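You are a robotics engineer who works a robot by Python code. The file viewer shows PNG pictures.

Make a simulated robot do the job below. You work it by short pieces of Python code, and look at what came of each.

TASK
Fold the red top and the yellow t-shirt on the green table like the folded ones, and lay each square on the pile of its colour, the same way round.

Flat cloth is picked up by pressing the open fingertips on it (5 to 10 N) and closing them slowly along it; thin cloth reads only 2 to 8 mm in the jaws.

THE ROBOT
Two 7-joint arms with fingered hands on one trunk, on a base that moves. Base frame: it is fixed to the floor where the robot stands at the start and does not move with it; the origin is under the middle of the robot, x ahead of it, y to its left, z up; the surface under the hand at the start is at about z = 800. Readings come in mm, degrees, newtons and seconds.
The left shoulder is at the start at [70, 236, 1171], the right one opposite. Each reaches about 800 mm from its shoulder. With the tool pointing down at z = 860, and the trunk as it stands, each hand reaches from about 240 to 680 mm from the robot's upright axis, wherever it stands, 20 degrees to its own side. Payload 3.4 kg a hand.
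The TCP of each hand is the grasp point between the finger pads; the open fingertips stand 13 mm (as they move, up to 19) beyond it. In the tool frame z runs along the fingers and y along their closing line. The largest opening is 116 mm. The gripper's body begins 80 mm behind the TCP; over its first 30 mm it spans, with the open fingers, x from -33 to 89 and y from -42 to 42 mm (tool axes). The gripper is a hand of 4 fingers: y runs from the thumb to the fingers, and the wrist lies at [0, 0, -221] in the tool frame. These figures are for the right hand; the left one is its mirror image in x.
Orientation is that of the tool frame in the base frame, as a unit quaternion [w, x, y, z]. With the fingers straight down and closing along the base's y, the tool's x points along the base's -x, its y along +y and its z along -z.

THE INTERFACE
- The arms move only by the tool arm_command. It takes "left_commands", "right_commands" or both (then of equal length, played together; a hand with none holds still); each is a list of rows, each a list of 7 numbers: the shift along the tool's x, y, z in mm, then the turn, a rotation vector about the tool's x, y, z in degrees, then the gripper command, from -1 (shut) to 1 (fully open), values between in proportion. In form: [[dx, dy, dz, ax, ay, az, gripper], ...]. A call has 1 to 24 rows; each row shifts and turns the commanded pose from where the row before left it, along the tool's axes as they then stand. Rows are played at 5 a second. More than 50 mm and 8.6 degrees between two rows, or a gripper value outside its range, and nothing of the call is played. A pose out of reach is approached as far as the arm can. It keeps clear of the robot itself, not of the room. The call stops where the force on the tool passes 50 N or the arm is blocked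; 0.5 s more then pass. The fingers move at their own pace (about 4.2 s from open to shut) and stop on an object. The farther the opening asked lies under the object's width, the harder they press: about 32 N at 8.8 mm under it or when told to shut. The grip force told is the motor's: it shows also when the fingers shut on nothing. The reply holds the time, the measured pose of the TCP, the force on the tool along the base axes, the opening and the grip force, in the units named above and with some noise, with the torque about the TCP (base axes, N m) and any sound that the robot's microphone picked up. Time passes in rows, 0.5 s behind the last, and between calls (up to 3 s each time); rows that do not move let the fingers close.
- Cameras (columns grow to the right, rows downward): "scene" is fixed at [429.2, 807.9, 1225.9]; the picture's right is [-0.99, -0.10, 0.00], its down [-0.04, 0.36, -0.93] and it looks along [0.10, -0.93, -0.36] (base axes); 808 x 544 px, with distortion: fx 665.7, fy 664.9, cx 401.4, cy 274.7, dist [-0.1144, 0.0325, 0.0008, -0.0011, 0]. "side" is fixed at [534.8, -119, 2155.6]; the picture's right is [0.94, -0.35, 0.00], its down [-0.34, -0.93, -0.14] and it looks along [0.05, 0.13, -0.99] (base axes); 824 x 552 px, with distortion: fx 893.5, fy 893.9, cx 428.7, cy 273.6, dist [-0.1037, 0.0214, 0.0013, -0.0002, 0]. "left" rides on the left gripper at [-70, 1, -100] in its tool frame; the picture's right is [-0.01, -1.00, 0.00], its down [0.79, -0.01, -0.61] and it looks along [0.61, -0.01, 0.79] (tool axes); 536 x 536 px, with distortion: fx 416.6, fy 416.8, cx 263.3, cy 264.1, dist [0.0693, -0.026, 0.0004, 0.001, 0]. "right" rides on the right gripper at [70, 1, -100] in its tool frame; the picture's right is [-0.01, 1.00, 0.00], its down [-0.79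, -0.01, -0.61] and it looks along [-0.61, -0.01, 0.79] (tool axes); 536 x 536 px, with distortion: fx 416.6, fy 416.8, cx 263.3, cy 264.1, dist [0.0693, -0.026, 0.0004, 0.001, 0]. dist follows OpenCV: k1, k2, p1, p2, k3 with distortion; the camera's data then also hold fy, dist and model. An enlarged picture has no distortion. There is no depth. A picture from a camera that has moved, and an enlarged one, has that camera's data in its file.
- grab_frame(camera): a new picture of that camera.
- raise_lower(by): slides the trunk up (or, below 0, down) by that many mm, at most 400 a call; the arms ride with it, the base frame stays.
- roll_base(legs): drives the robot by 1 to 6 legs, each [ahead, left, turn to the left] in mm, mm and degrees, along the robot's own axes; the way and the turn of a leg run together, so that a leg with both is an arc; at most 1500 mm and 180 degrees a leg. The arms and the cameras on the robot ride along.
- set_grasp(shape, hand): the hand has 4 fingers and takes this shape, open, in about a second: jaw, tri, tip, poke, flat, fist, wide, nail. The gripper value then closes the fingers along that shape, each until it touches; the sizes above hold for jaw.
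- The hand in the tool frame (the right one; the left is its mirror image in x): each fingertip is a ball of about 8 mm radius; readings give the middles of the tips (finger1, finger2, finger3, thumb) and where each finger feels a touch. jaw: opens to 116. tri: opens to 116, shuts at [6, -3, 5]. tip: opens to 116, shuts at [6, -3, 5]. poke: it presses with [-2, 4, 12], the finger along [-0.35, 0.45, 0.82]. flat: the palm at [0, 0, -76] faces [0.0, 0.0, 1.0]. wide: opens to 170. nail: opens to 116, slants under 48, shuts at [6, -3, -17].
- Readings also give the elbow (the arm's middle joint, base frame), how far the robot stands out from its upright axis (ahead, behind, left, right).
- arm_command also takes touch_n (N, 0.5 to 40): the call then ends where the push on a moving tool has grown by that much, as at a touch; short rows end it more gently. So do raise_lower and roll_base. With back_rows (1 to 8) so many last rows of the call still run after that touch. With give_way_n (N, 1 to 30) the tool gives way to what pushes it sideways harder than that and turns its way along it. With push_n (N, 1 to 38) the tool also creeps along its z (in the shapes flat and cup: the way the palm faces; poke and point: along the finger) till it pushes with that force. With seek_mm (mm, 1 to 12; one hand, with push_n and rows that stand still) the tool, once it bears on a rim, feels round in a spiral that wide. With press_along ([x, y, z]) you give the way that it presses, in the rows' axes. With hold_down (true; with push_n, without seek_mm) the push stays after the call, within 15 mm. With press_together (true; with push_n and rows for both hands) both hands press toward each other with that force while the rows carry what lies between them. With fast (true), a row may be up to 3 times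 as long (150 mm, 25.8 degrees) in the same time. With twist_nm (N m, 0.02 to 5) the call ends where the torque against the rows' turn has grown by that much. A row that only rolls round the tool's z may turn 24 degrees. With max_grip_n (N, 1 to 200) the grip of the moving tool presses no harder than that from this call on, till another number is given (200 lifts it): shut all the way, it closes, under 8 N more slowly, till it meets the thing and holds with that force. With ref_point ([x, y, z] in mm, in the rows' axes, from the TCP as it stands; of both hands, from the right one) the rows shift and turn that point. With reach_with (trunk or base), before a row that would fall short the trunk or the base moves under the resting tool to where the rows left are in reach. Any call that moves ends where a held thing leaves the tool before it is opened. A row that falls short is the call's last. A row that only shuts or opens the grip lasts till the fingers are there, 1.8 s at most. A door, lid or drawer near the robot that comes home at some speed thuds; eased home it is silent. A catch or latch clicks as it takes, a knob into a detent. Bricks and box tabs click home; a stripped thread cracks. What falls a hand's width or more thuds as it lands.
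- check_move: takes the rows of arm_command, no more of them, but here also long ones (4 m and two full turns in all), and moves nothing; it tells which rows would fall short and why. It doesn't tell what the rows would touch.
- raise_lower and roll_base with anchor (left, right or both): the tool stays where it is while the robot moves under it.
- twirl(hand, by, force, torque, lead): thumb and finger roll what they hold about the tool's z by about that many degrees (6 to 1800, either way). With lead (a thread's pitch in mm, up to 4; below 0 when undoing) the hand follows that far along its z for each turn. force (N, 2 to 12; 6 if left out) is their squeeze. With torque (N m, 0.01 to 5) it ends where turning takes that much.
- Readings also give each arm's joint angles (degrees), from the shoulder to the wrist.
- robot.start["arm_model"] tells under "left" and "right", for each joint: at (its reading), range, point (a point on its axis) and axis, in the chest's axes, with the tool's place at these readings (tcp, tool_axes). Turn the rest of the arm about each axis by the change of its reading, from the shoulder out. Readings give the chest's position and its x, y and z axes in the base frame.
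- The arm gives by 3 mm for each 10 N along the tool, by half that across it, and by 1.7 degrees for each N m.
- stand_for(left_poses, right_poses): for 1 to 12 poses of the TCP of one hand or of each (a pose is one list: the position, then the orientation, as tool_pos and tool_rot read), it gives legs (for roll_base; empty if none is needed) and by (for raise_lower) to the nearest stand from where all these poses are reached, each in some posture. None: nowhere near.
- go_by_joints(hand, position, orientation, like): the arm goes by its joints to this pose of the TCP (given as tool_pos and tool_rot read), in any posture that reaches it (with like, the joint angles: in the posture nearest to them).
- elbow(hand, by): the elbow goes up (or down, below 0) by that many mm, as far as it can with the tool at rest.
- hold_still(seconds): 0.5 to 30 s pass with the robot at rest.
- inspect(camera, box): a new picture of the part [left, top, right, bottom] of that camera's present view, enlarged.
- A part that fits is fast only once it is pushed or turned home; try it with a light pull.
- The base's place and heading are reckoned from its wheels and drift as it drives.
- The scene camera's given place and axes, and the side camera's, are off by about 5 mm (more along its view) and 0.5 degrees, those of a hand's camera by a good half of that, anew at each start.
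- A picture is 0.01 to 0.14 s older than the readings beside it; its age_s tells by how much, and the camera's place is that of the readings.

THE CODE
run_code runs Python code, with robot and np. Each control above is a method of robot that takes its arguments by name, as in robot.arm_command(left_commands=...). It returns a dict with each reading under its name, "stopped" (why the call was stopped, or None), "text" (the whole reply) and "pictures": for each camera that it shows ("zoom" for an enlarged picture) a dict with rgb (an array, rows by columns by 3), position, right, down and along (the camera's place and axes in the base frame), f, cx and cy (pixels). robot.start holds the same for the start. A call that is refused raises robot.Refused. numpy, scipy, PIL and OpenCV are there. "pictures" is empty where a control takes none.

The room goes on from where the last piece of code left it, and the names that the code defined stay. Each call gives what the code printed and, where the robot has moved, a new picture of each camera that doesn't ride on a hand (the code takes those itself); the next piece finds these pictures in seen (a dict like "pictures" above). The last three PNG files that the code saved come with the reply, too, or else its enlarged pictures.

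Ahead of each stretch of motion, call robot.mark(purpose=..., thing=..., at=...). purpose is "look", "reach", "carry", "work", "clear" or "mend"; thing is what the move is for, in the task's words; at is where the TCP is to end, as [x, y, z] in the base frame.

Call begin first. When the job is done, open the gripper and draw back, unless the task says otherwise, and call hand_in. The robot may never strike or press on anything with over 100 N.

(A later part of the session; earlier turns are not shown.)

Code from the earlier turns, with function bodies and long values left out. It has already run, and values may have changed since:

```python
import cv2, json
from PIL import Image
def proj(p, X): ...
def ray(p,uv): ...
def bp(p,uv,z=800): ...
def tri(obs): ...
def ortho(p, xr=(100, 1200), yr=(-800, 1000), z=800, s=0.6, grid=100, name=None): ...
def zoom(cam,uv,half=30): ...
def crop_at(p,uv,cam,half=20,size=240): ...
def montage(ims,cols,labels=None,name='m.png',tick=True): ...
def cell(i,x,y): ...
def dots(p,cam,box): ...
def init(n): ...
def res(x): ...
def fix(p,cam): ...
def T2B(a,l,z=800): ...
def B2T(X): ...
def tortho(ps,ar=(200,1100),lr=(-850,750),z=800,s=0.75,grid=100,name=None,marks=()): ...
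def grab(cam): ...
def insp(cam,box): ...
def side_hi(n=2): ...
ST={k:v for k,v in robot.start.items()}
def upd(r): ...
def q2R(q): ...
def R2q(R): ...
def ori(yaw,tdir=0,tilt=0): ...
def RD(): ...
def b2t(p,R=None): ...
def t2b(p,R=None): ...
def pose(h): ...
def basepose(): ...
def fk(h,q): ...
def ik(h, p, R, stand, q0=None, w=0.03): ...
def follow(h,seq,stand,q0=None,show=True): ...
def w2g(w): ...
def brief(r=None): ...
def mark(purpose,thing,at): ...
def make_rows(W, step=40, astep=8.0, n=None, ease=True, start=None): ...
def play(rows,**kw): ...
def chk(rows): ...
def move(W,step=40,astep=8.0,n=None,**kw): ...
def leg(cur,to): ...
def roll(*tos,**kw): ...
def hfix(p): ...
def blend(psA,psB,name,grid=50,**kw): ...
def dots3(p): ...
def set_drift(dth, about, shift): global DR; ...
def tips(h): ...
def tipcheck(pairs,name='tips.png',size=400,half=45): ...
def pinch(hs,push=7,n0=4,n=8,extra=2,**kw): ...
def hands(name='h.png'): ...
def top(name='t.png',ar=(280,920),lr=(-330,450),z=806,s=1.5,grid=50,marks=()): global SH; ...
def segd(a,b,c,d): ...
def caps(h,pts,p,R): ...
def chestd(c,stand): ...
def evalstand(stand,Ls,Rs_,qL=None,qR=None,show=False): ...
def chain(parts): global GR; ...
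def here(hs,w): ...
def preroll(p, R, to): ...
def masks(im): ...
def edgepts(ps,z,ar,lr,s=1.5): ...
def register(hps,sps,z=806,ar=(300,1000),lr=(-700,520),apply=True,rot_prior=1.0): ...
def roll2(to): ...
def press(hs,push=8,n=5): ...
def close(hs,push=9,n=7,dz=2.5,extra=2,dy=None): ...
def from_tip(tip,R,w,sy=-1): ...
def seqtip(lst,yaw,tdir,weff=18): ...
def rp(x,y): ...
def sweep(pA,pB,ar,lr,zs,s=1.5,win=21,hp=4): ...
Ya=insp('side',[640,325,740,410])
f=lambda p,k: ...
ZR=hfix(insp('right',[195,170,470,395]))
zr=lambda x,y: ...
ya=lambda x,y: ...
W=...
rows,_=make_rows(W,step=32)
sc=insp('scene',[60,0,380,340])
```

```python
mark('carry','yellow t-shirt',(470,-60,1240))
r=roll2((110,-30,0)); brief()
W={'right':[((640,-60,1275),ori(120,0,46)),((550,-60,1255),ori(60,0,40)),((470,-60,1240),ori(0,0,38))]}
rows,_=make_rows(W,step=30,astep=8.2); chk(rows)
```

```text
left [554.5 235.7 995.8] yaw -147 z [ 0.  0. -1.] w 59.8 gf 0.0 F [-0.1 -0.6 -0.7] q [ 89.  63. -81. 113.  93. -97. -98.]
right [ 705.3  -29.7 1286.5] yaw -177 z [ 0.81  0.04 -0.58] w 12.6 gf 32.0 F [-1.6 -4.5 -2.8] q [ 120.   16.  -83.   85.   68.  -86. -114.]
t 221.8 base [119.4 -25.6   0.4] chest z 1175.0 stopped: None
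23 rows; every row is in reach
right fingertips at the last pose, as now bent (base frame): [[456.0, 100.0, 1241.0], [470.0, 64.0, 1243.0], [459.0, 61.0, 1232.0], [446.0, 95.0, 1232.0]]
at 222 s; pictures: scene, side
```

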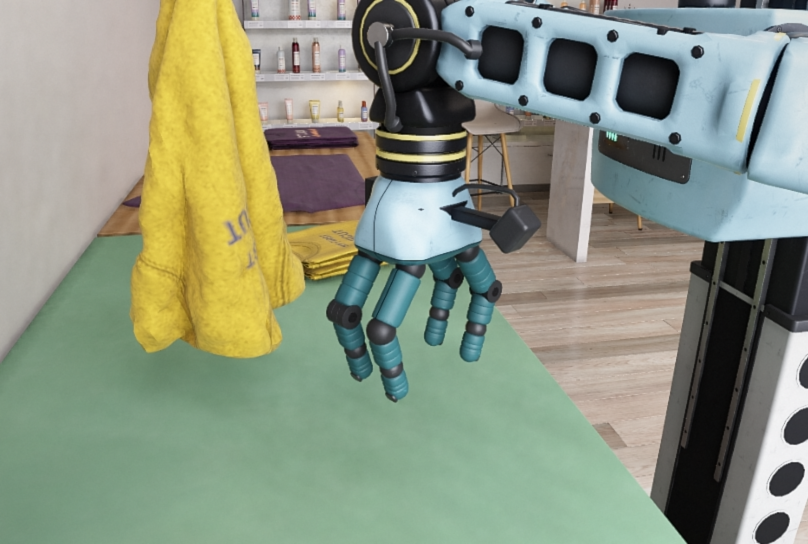

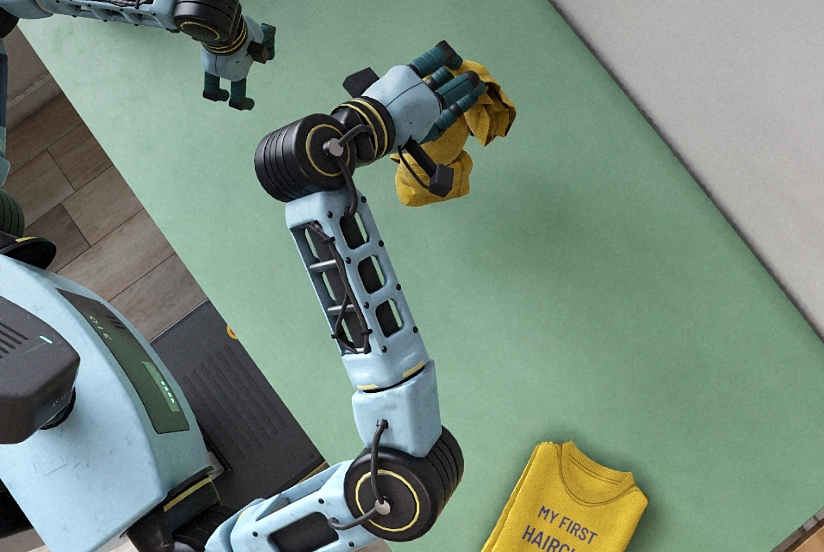

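```python
r=play(rows); brief()
HL,HR=hands()
sc=insp('scene',[250,0,620,420]); Image.fromarray(cv2.resize(sc['rgb'],None,fx=1.4,fy=1.4)).save('a.png')
```

```text
left [554.1 238.3 995.3] yaw -147 z [ 0. -0. -1.] w 59.8 gf 0.1 F [ 0.4 -0.5 -0.8] q [ 89.  63. -81. 113.  93. -97. -98.]
right [ 469.4  -57.  1240.1] yaw 0 z [ 0.62  0.   -0.79] w 12.0 gf 32.6 F [-1.2 -3.5 -2.3] q [ 134.   27.  -76.  119.  103. -102.   95.]
t 230.0 base [119.4 -25.3   0.5] chest z 1174.4 stopped: None
at 231 s; pictures: scene, side, h.png, a.png
```

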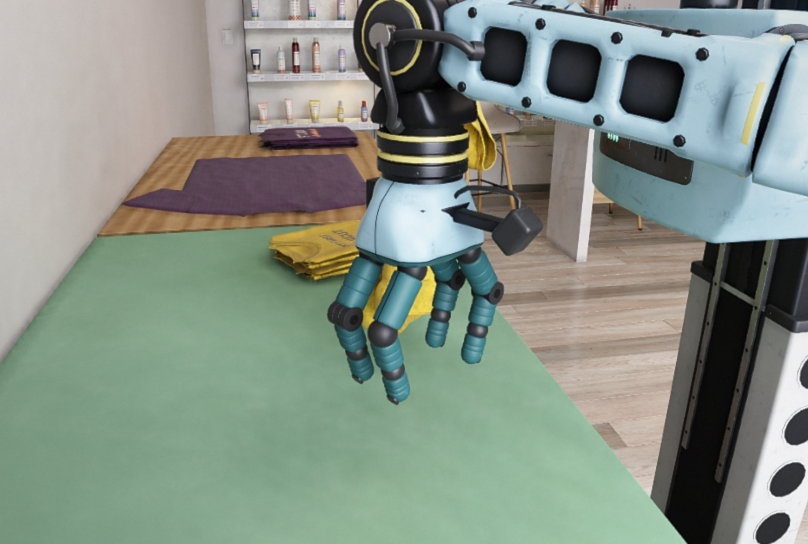

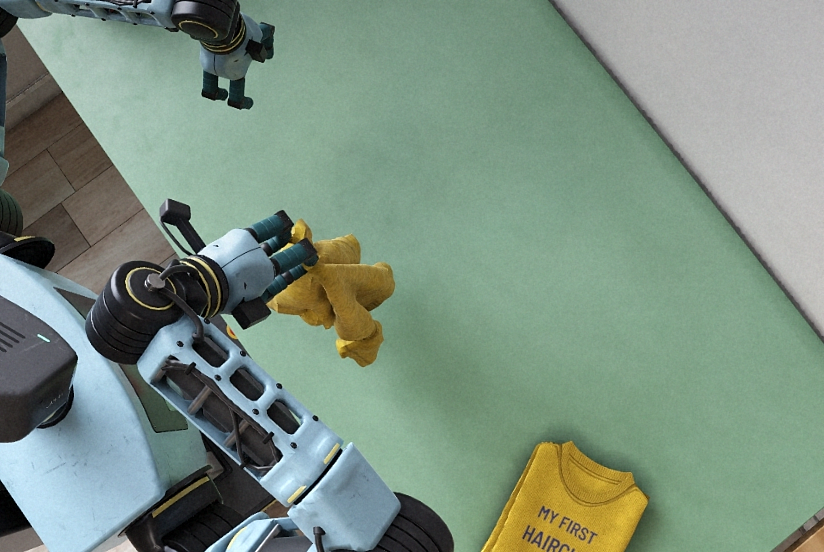

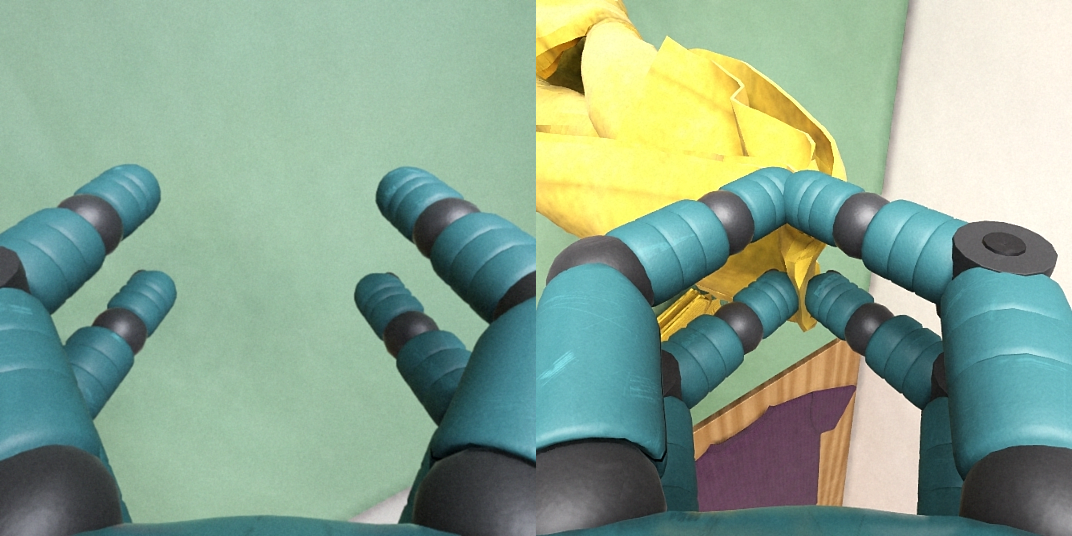

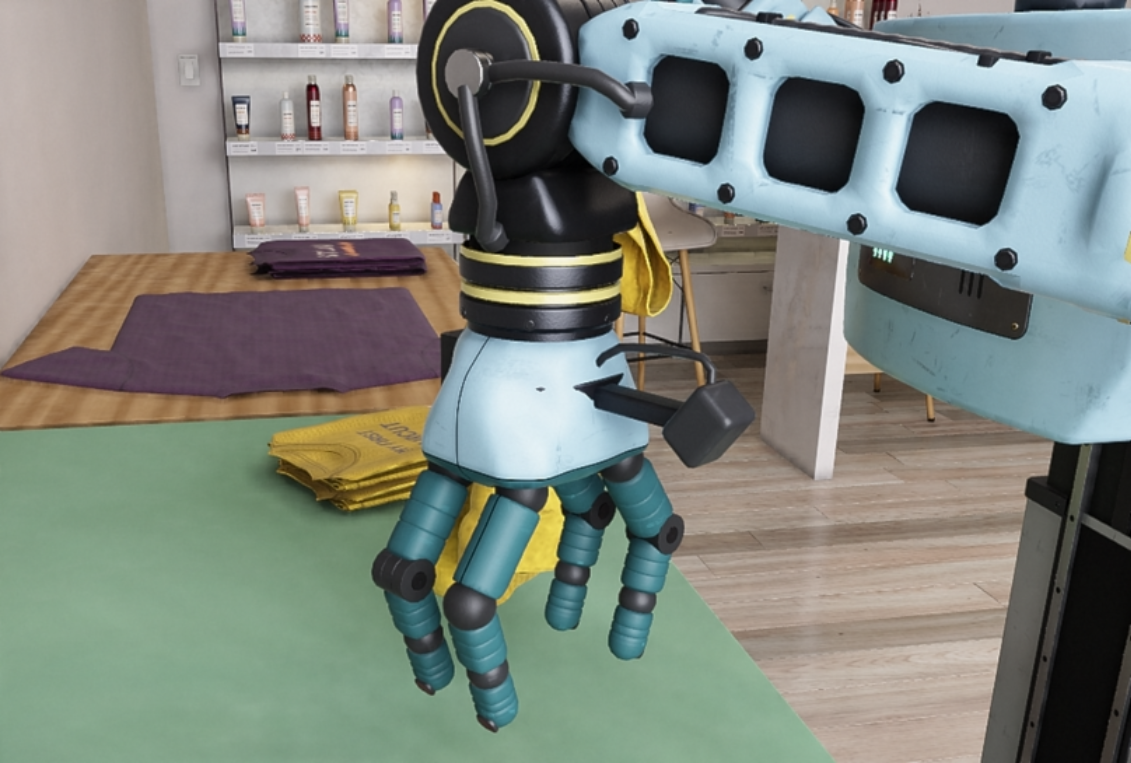

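```python
z=insp('side',[250,200,430,380]); im=z['rgb']
tortho([z],ar=(340,620),lr=(-220,100),z=880,s=3.2,grid=20,name='a.png'); print(ST['right_fingertips'])
```

```text
[[19.2, -0.2, -1.1], [-18.8, 7.0, 1.4], [-18.9, -9.5, 1.6], [18.3, -8.3, 1.6]]
at 232 s; pictures: a.png
```

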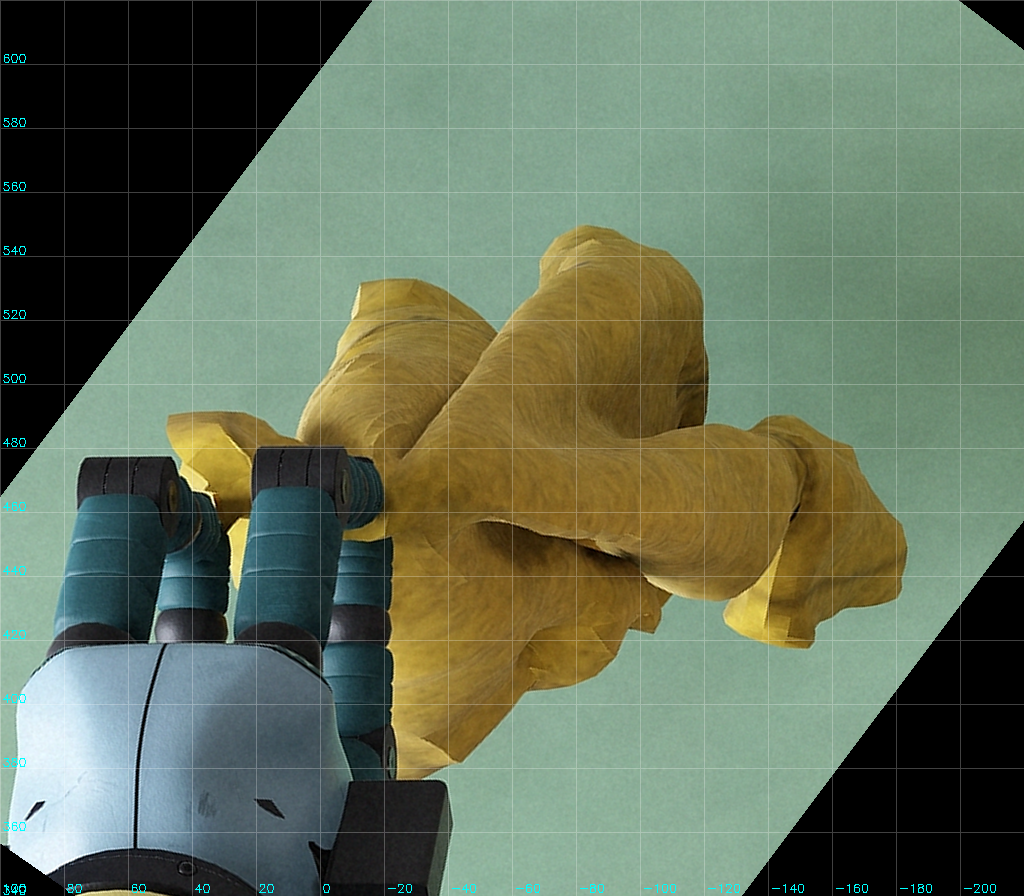

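```python
mark('work','yellow t-shirt',(850,-80,850))
W={'right':[((475,-57,1195),ori(0,0,38)),((570,-60,1085),ori(0,0,38)),((690,-68,965),ori(0,0,40)),((790,-76,880),ori(0,0,43)),((850,-82,850),ori(0,0,45))]}
rows,_=make_rows(W,step=27); chk(rows); r=play(rows); brief()
top(ar=(330,900),lr=(-350,230),z=812,s=1.8); HL,HR=hands()
```

```text
21 rows; every row is in reach
right fingertips at the last pose, as now bent (base frame): [[820.0, 195.0, 852.0], [839.0, 162.0, 854.0], [828.0, 158.0, 842.0], [817.0, 193.0, 842.0]]
left [554.1 238.5 995.3] yaw -147 z [ 0. -0. -1.] w 59.8 gf 0.1 F [ 0.2 -0.3 -0.8] q [ 89.  63. -81. 113.  93. -97. -98.]
right [850.4 -82.6 849.6] yaw -0 z [ 0.71 -0.   -0.71] w 11.8 gf 32.1 F [-1.6 -4.1 -2.1] q [  81.    4. -112.   44.   54.  -40.   70.]
t 237.3 base [119.4 -25.2   0.5] chest z 1174.4 stopped: None
at 237 s; pictures: scene, side, t.png, h.png
```

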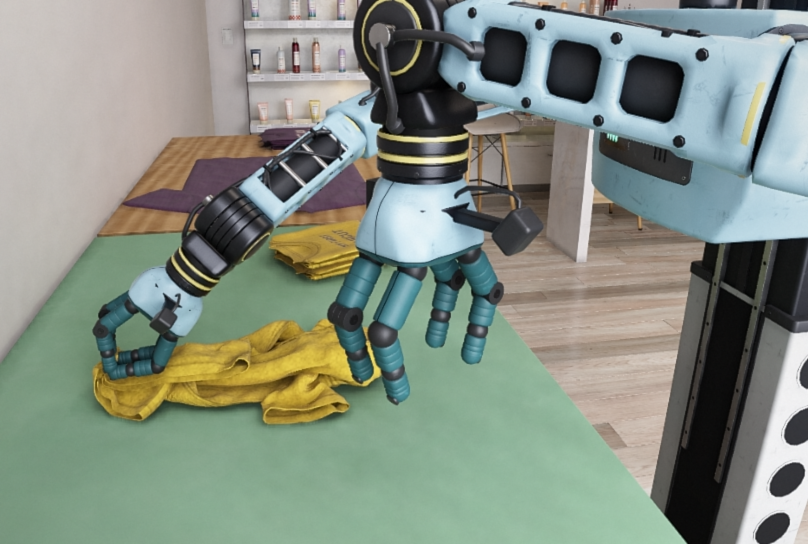

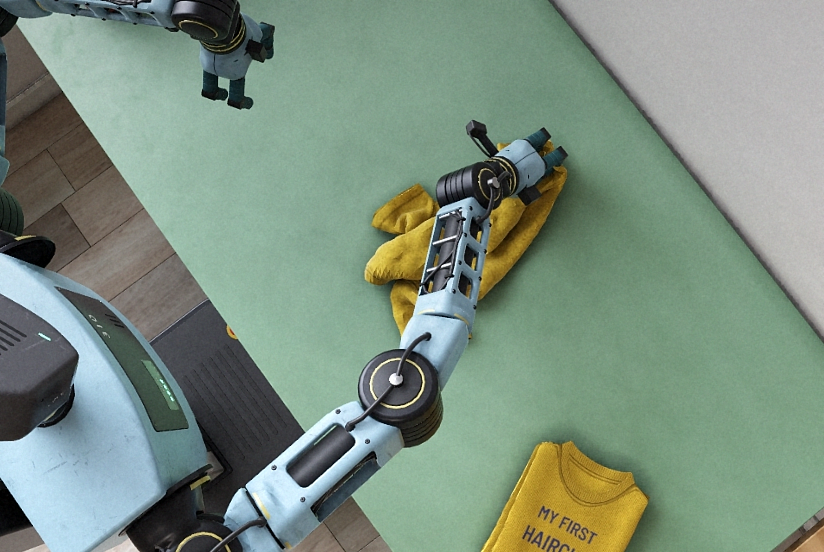

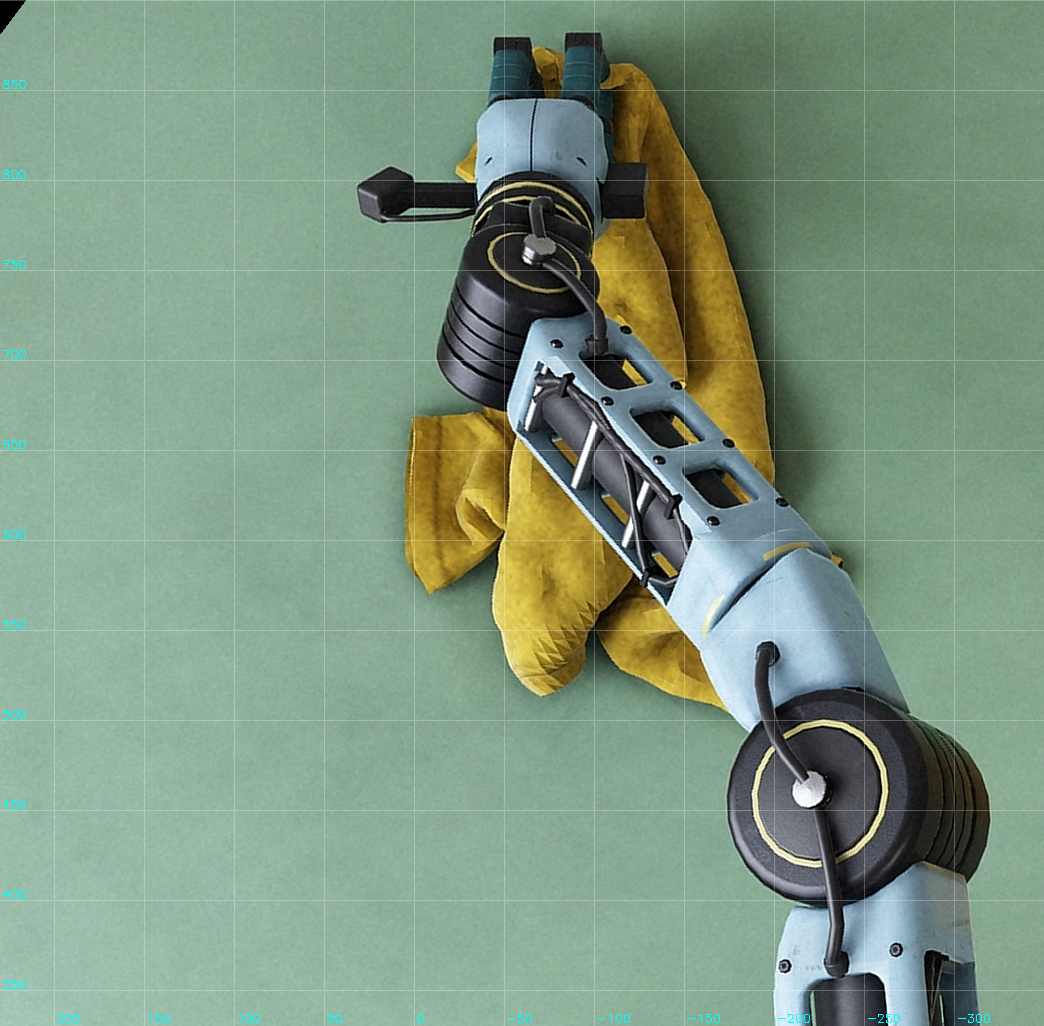

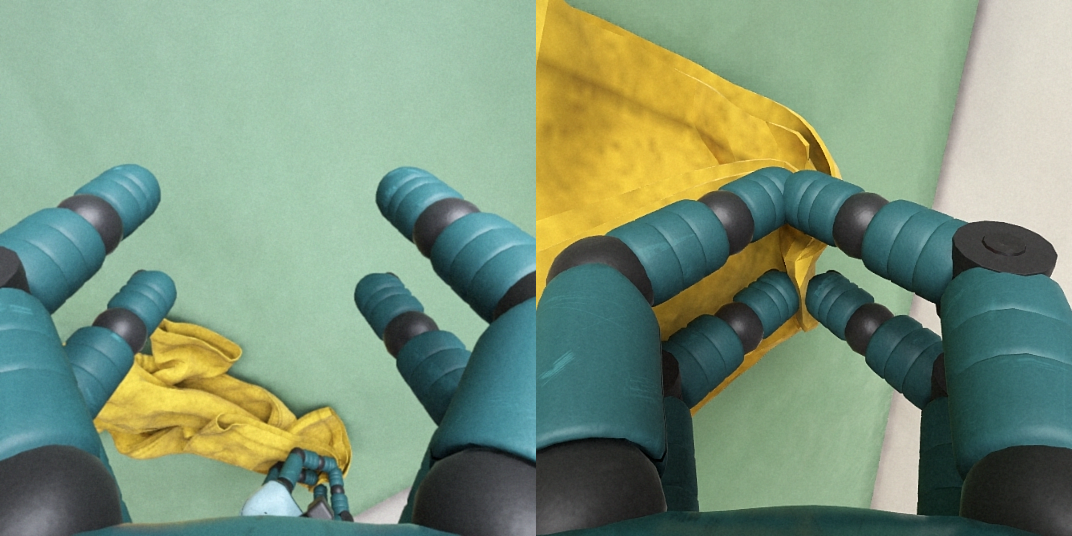

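```python
brief()
t=top('t.png',(300,1020),(-500,300),803,1.2,True)
import inspect as _i
```

```text
left [554.1 238.5 995.3] yaw -147 z [ 0. -0. -1.] w 59.8 gf 0.1 F [ 0.2 -0.3 -0.8] q [ 89.  63. -81. 113.  93. -97. -98.]
right [850.4 -82.6 849.6] yaw -0 z [ 0.71 -0.   -0.71] w 11.8 gf 32.1 F [-1.6 -4.1 -2.1] q [  81.    4. -112.   44.   54.  -40.   70.]
t 237.3 base [119.4 -25.2   0.5] chest z 1174.4 stopped: None
at 237 s; pictures: t.png
```

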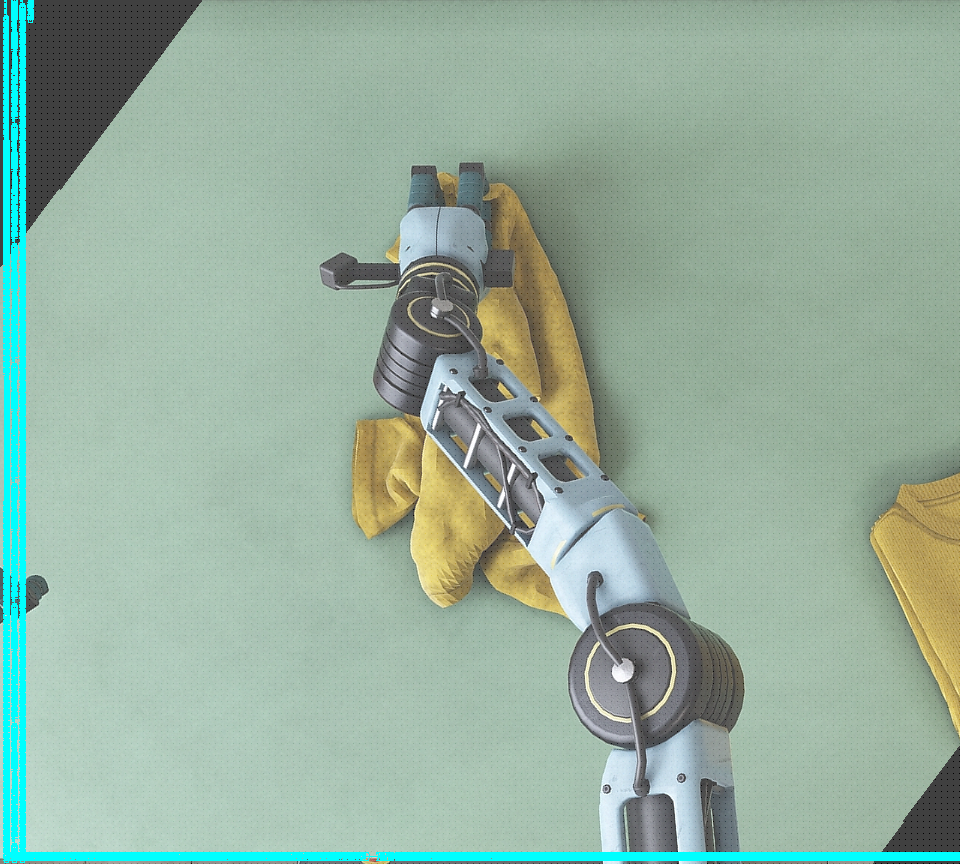

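```python
top('t.png',(440,940),(-350,120),803,2.0,50)
HL,HR=hands('h.png')
sc=grab('scene'); Image.fromarray(sc['rgb']).save('sc.png')
```

```text
at 237 s; pictures: t.png, h.png, sc.png
```

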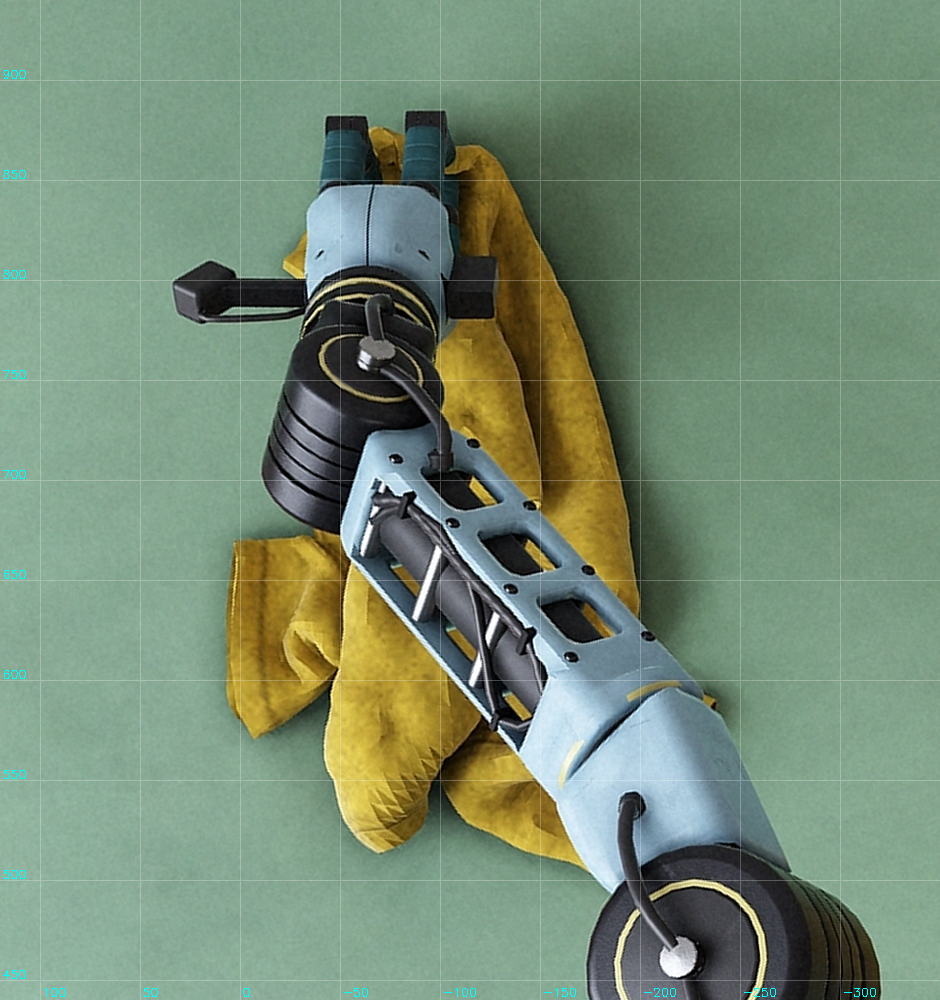

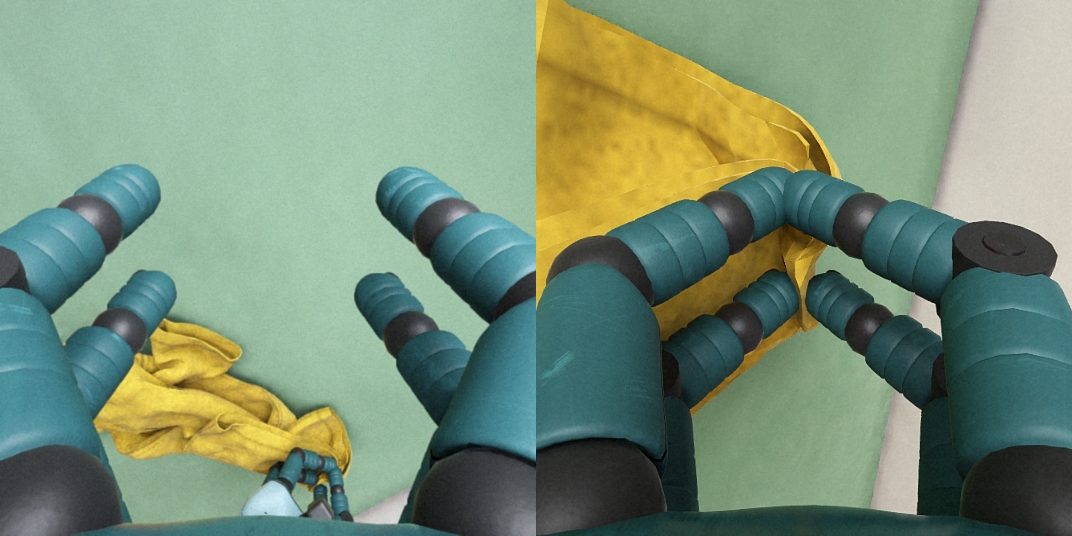

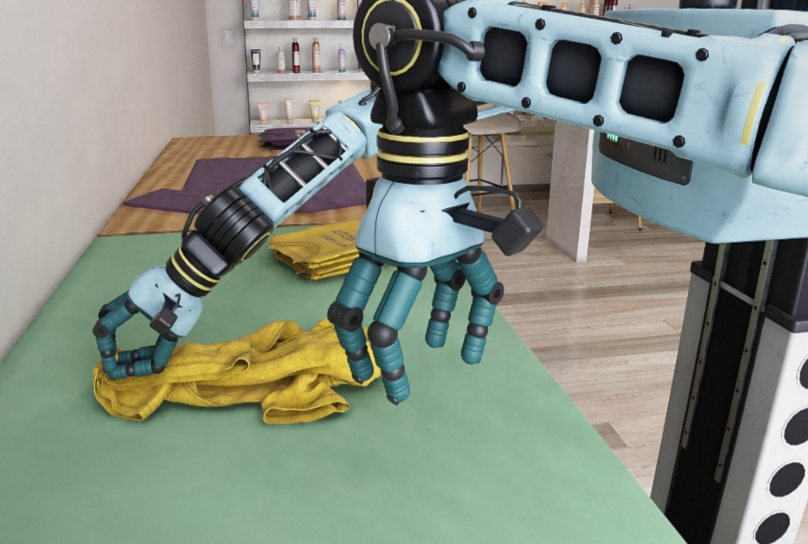

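```python
z1=insp('scene',[80,270,400,470]); Image.fromarray(z1['rgb']).save('z1.png')
z2=hfix(insp('left',[80,280,360,530])); Image.fromarray(z2['rgb']).save('z2.png')
print(z1['rgb'].shape,z2['rgb'].shape)
```

```text
(545, 808, 3) (536, 536, 3)
at 237 s; pictures: z1.png, z2.png
```

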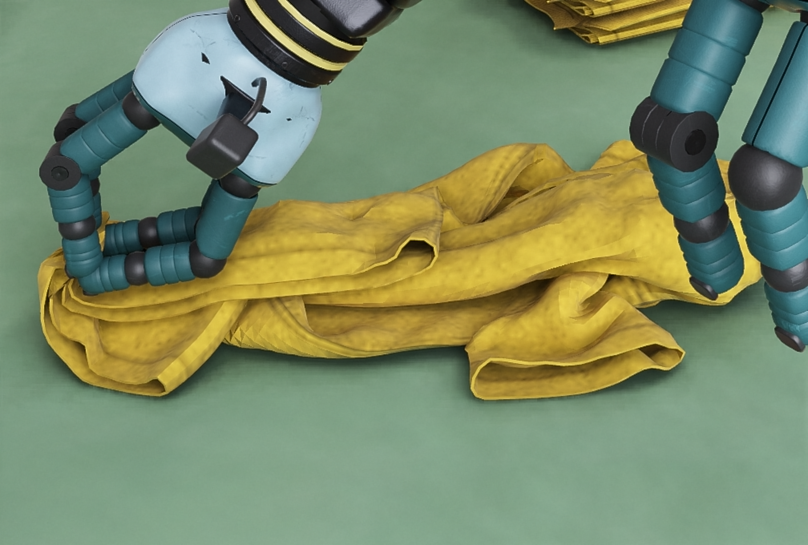

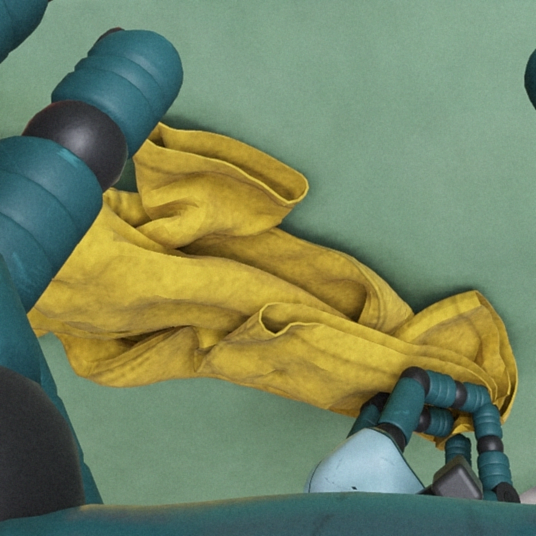

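```python
print([ (j['range']) for j in robot.start['arm_model']['right']['joints']] if 'joints' in robot.start['arm_model']['right'] else robot.start['arm_model']['right'])
p,R=pose('right')
parts=[({'right':[(p+[2,0,3],R,45)]},dict(n=4,ease=False)),
       ({'right':[((835,-88,925),ori(5,0,42),50),((700,-200,1000),ori(65,0,22),55),((480,-335,990),ori(160,0,0),60)]},dict(step=45))]
rows=chain(parts); print(len(rows['right'])); chk(rows)
```

```text
{'at': [119.55, 37.07, -93.54, 107.63, 116.83, -96.56, -18.61], 'range': [[-66.0, 170.0], [-23.0, 147.0], [-147.0, 147.0], [2.0, 144.0], [-164.0, 164.0], [-115.0, 115.0], [-172.0, 172.0]], 'point': [[66.9, -169.8, 0.2], [66.9, -236.7, 0.1], [123.7, -286.2, 32.6], [272.3, -378.8, 115.2], [326.8, -296.9, 139.2], [392.3, -102.6, 162.7], [392.4, -102.7, 107.7]], 'axis': [[0.0, -1.0, -0.0005], [0.4956, 0.0005, -0.8686], [0.6931, -0.603, 0.3951], [-0.4623, 0.0488, 0.8854], [0.3173, 0.9415, 0.1138], [0.9475, -0.3197, 0.0026], [0.0023, -0.0012, -1.0]], 'slides': [False, False, False, False, False, False, False], 'tcp': [392.8, -102.9, -58.7], 'tool_axes': [[-1.0, 0.0006, -0.0023], [0.0006, 1.0, -0.0012], [0.0023, -0.0012, -1.0]]}
26
26 rows; every row is in reach
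right fingertips at the last pose, as now bent (base frame): [[575.0, -176.0, 993.0], [577.0, -137.0, 991.0], [593.0, -141.0, 992.0], [584.0, -177.0, 989.0]]
at 237 s; pictures: scene, side
```

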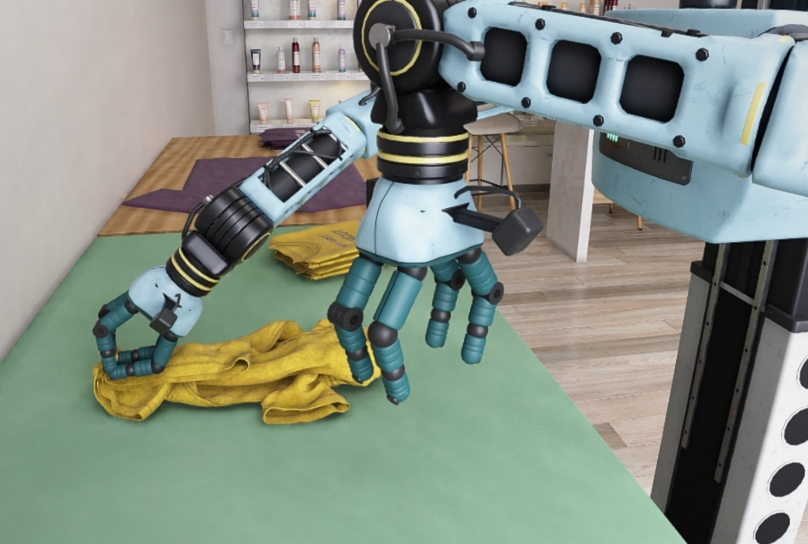

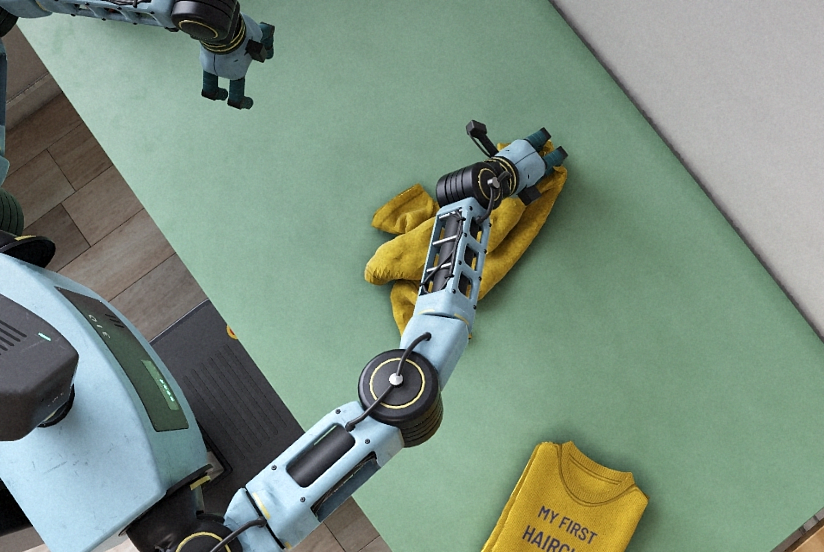

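```python
brief()
p,R=pose('right')
assert abs(p[0]-850)<5
mark('clear','yellow t-shirt',(480,-335,990))
rows=chain([({'right':[(p+[2,0,3],R,42)]},dict(n=4,ease=False)),
       ({'right':[((835,-88,925),ori(5,0,42),50),((700,-200,1000),ori(70,0,22),55),((480,-335,990),ori(160,0,0),60)]},dict(step=48,astep=8.4))])
r=play(rows); brief()
top('t.png',(440,940),(-350,120),803,2.0,50)
HL,HR=hands('h.png')
```

```text
left [554.1 238.5 995.3] yaw -147 z [ 0. -0. -1.] w 59.8 gf 0.1 F [ 0.2 -0.3 -0.8] q [ 89.  63. -81. 113.  93. -97. -98.]
right [850.4 -82.6 849.6] yaw -0 z [ 0.71 -0.   -0.71] w 11.8 gf 32.1 F [-1.6 -4.1 -2.1] q [  81.    4. -112.   44.   54.  -40.   70.]
t 237.3 base [119.4 -25.2   0.5] chest z 1174.4 stopped: None
left [554.  237.2 995.7] yaw -147 z [ 0. -0. -1.] w 59.8 gf 0.1 F [ 0.1 -0.3 -0.4] q [ 89.  63. -81. 113.  93. -97. -98.]
right [ 480.  -336.2  989.6] yaw 160 z [ 0.  0. -1.] w 58.6 gf 0.0 F [ 0.1 -0.3  0.2] q [ 116.   85. -109.  129.   96.  -94. -116.]
t 245.2 base [119.4 -25.2   0.5] chest z 1174.9 stopped: None
at 245 s; pictures: scene, side, t.png, h.png
```

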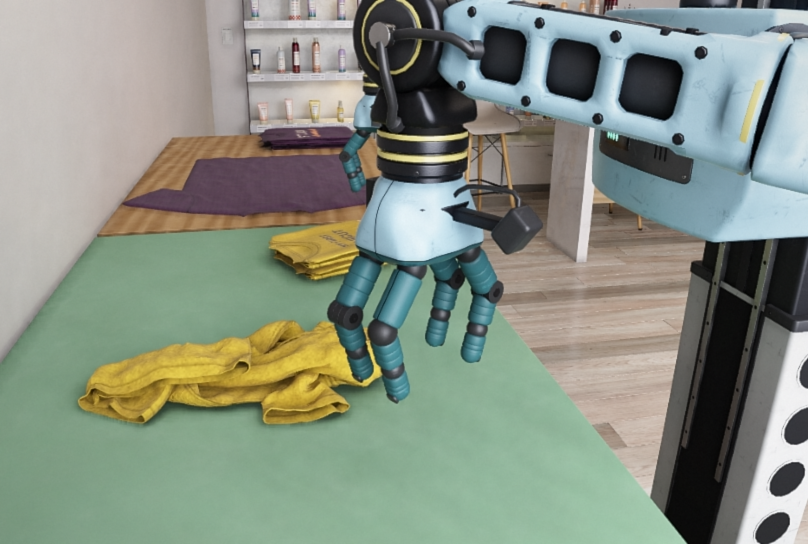

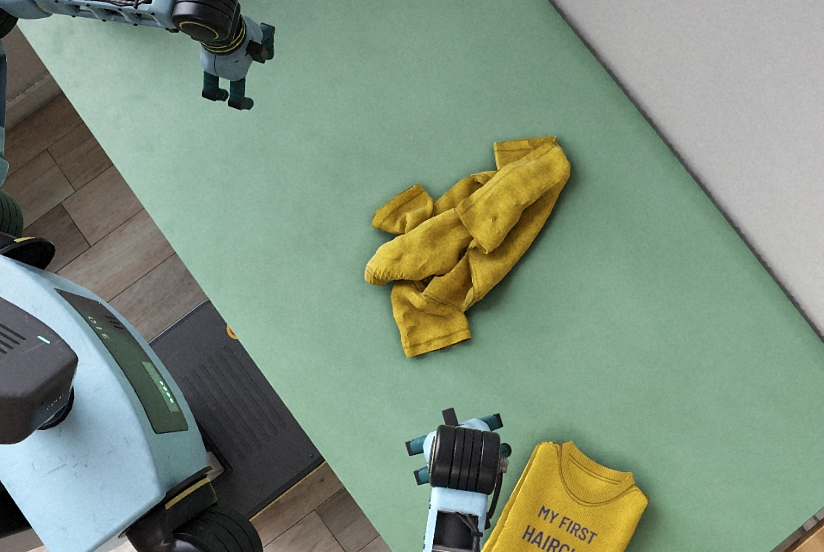

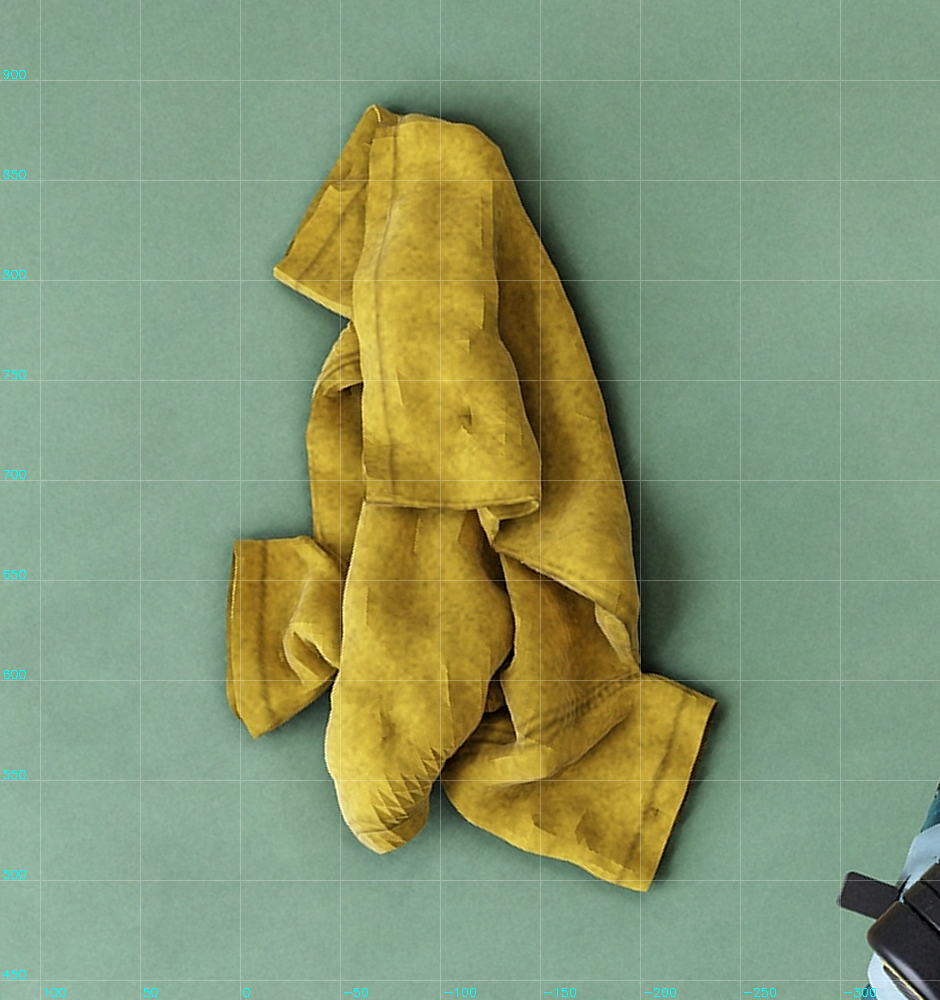

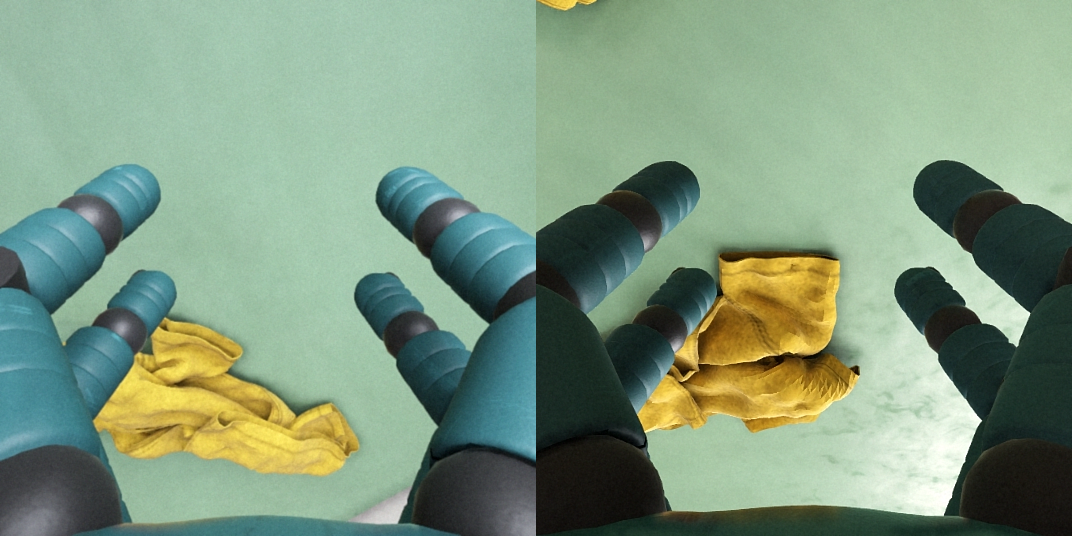

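```python
z1=hfix(insp('right',[160,230,350,440])); 
z2=insp('side',[350,170,500,370])
z3=hfix(insp('left',[70,300,260,470]))
Image.fromarray(z1['rgb']).resize((1000,1000),Image.LANCZOS).save('z1.png')
Image.fromarray(z2['rgb']).save('z2.png')
tipcheck([('left','side'),('right','side'),('left','scene'),('right','scene')])
```

```text
at 245 s; pictures: z1.png, z2.png, tips.png
```

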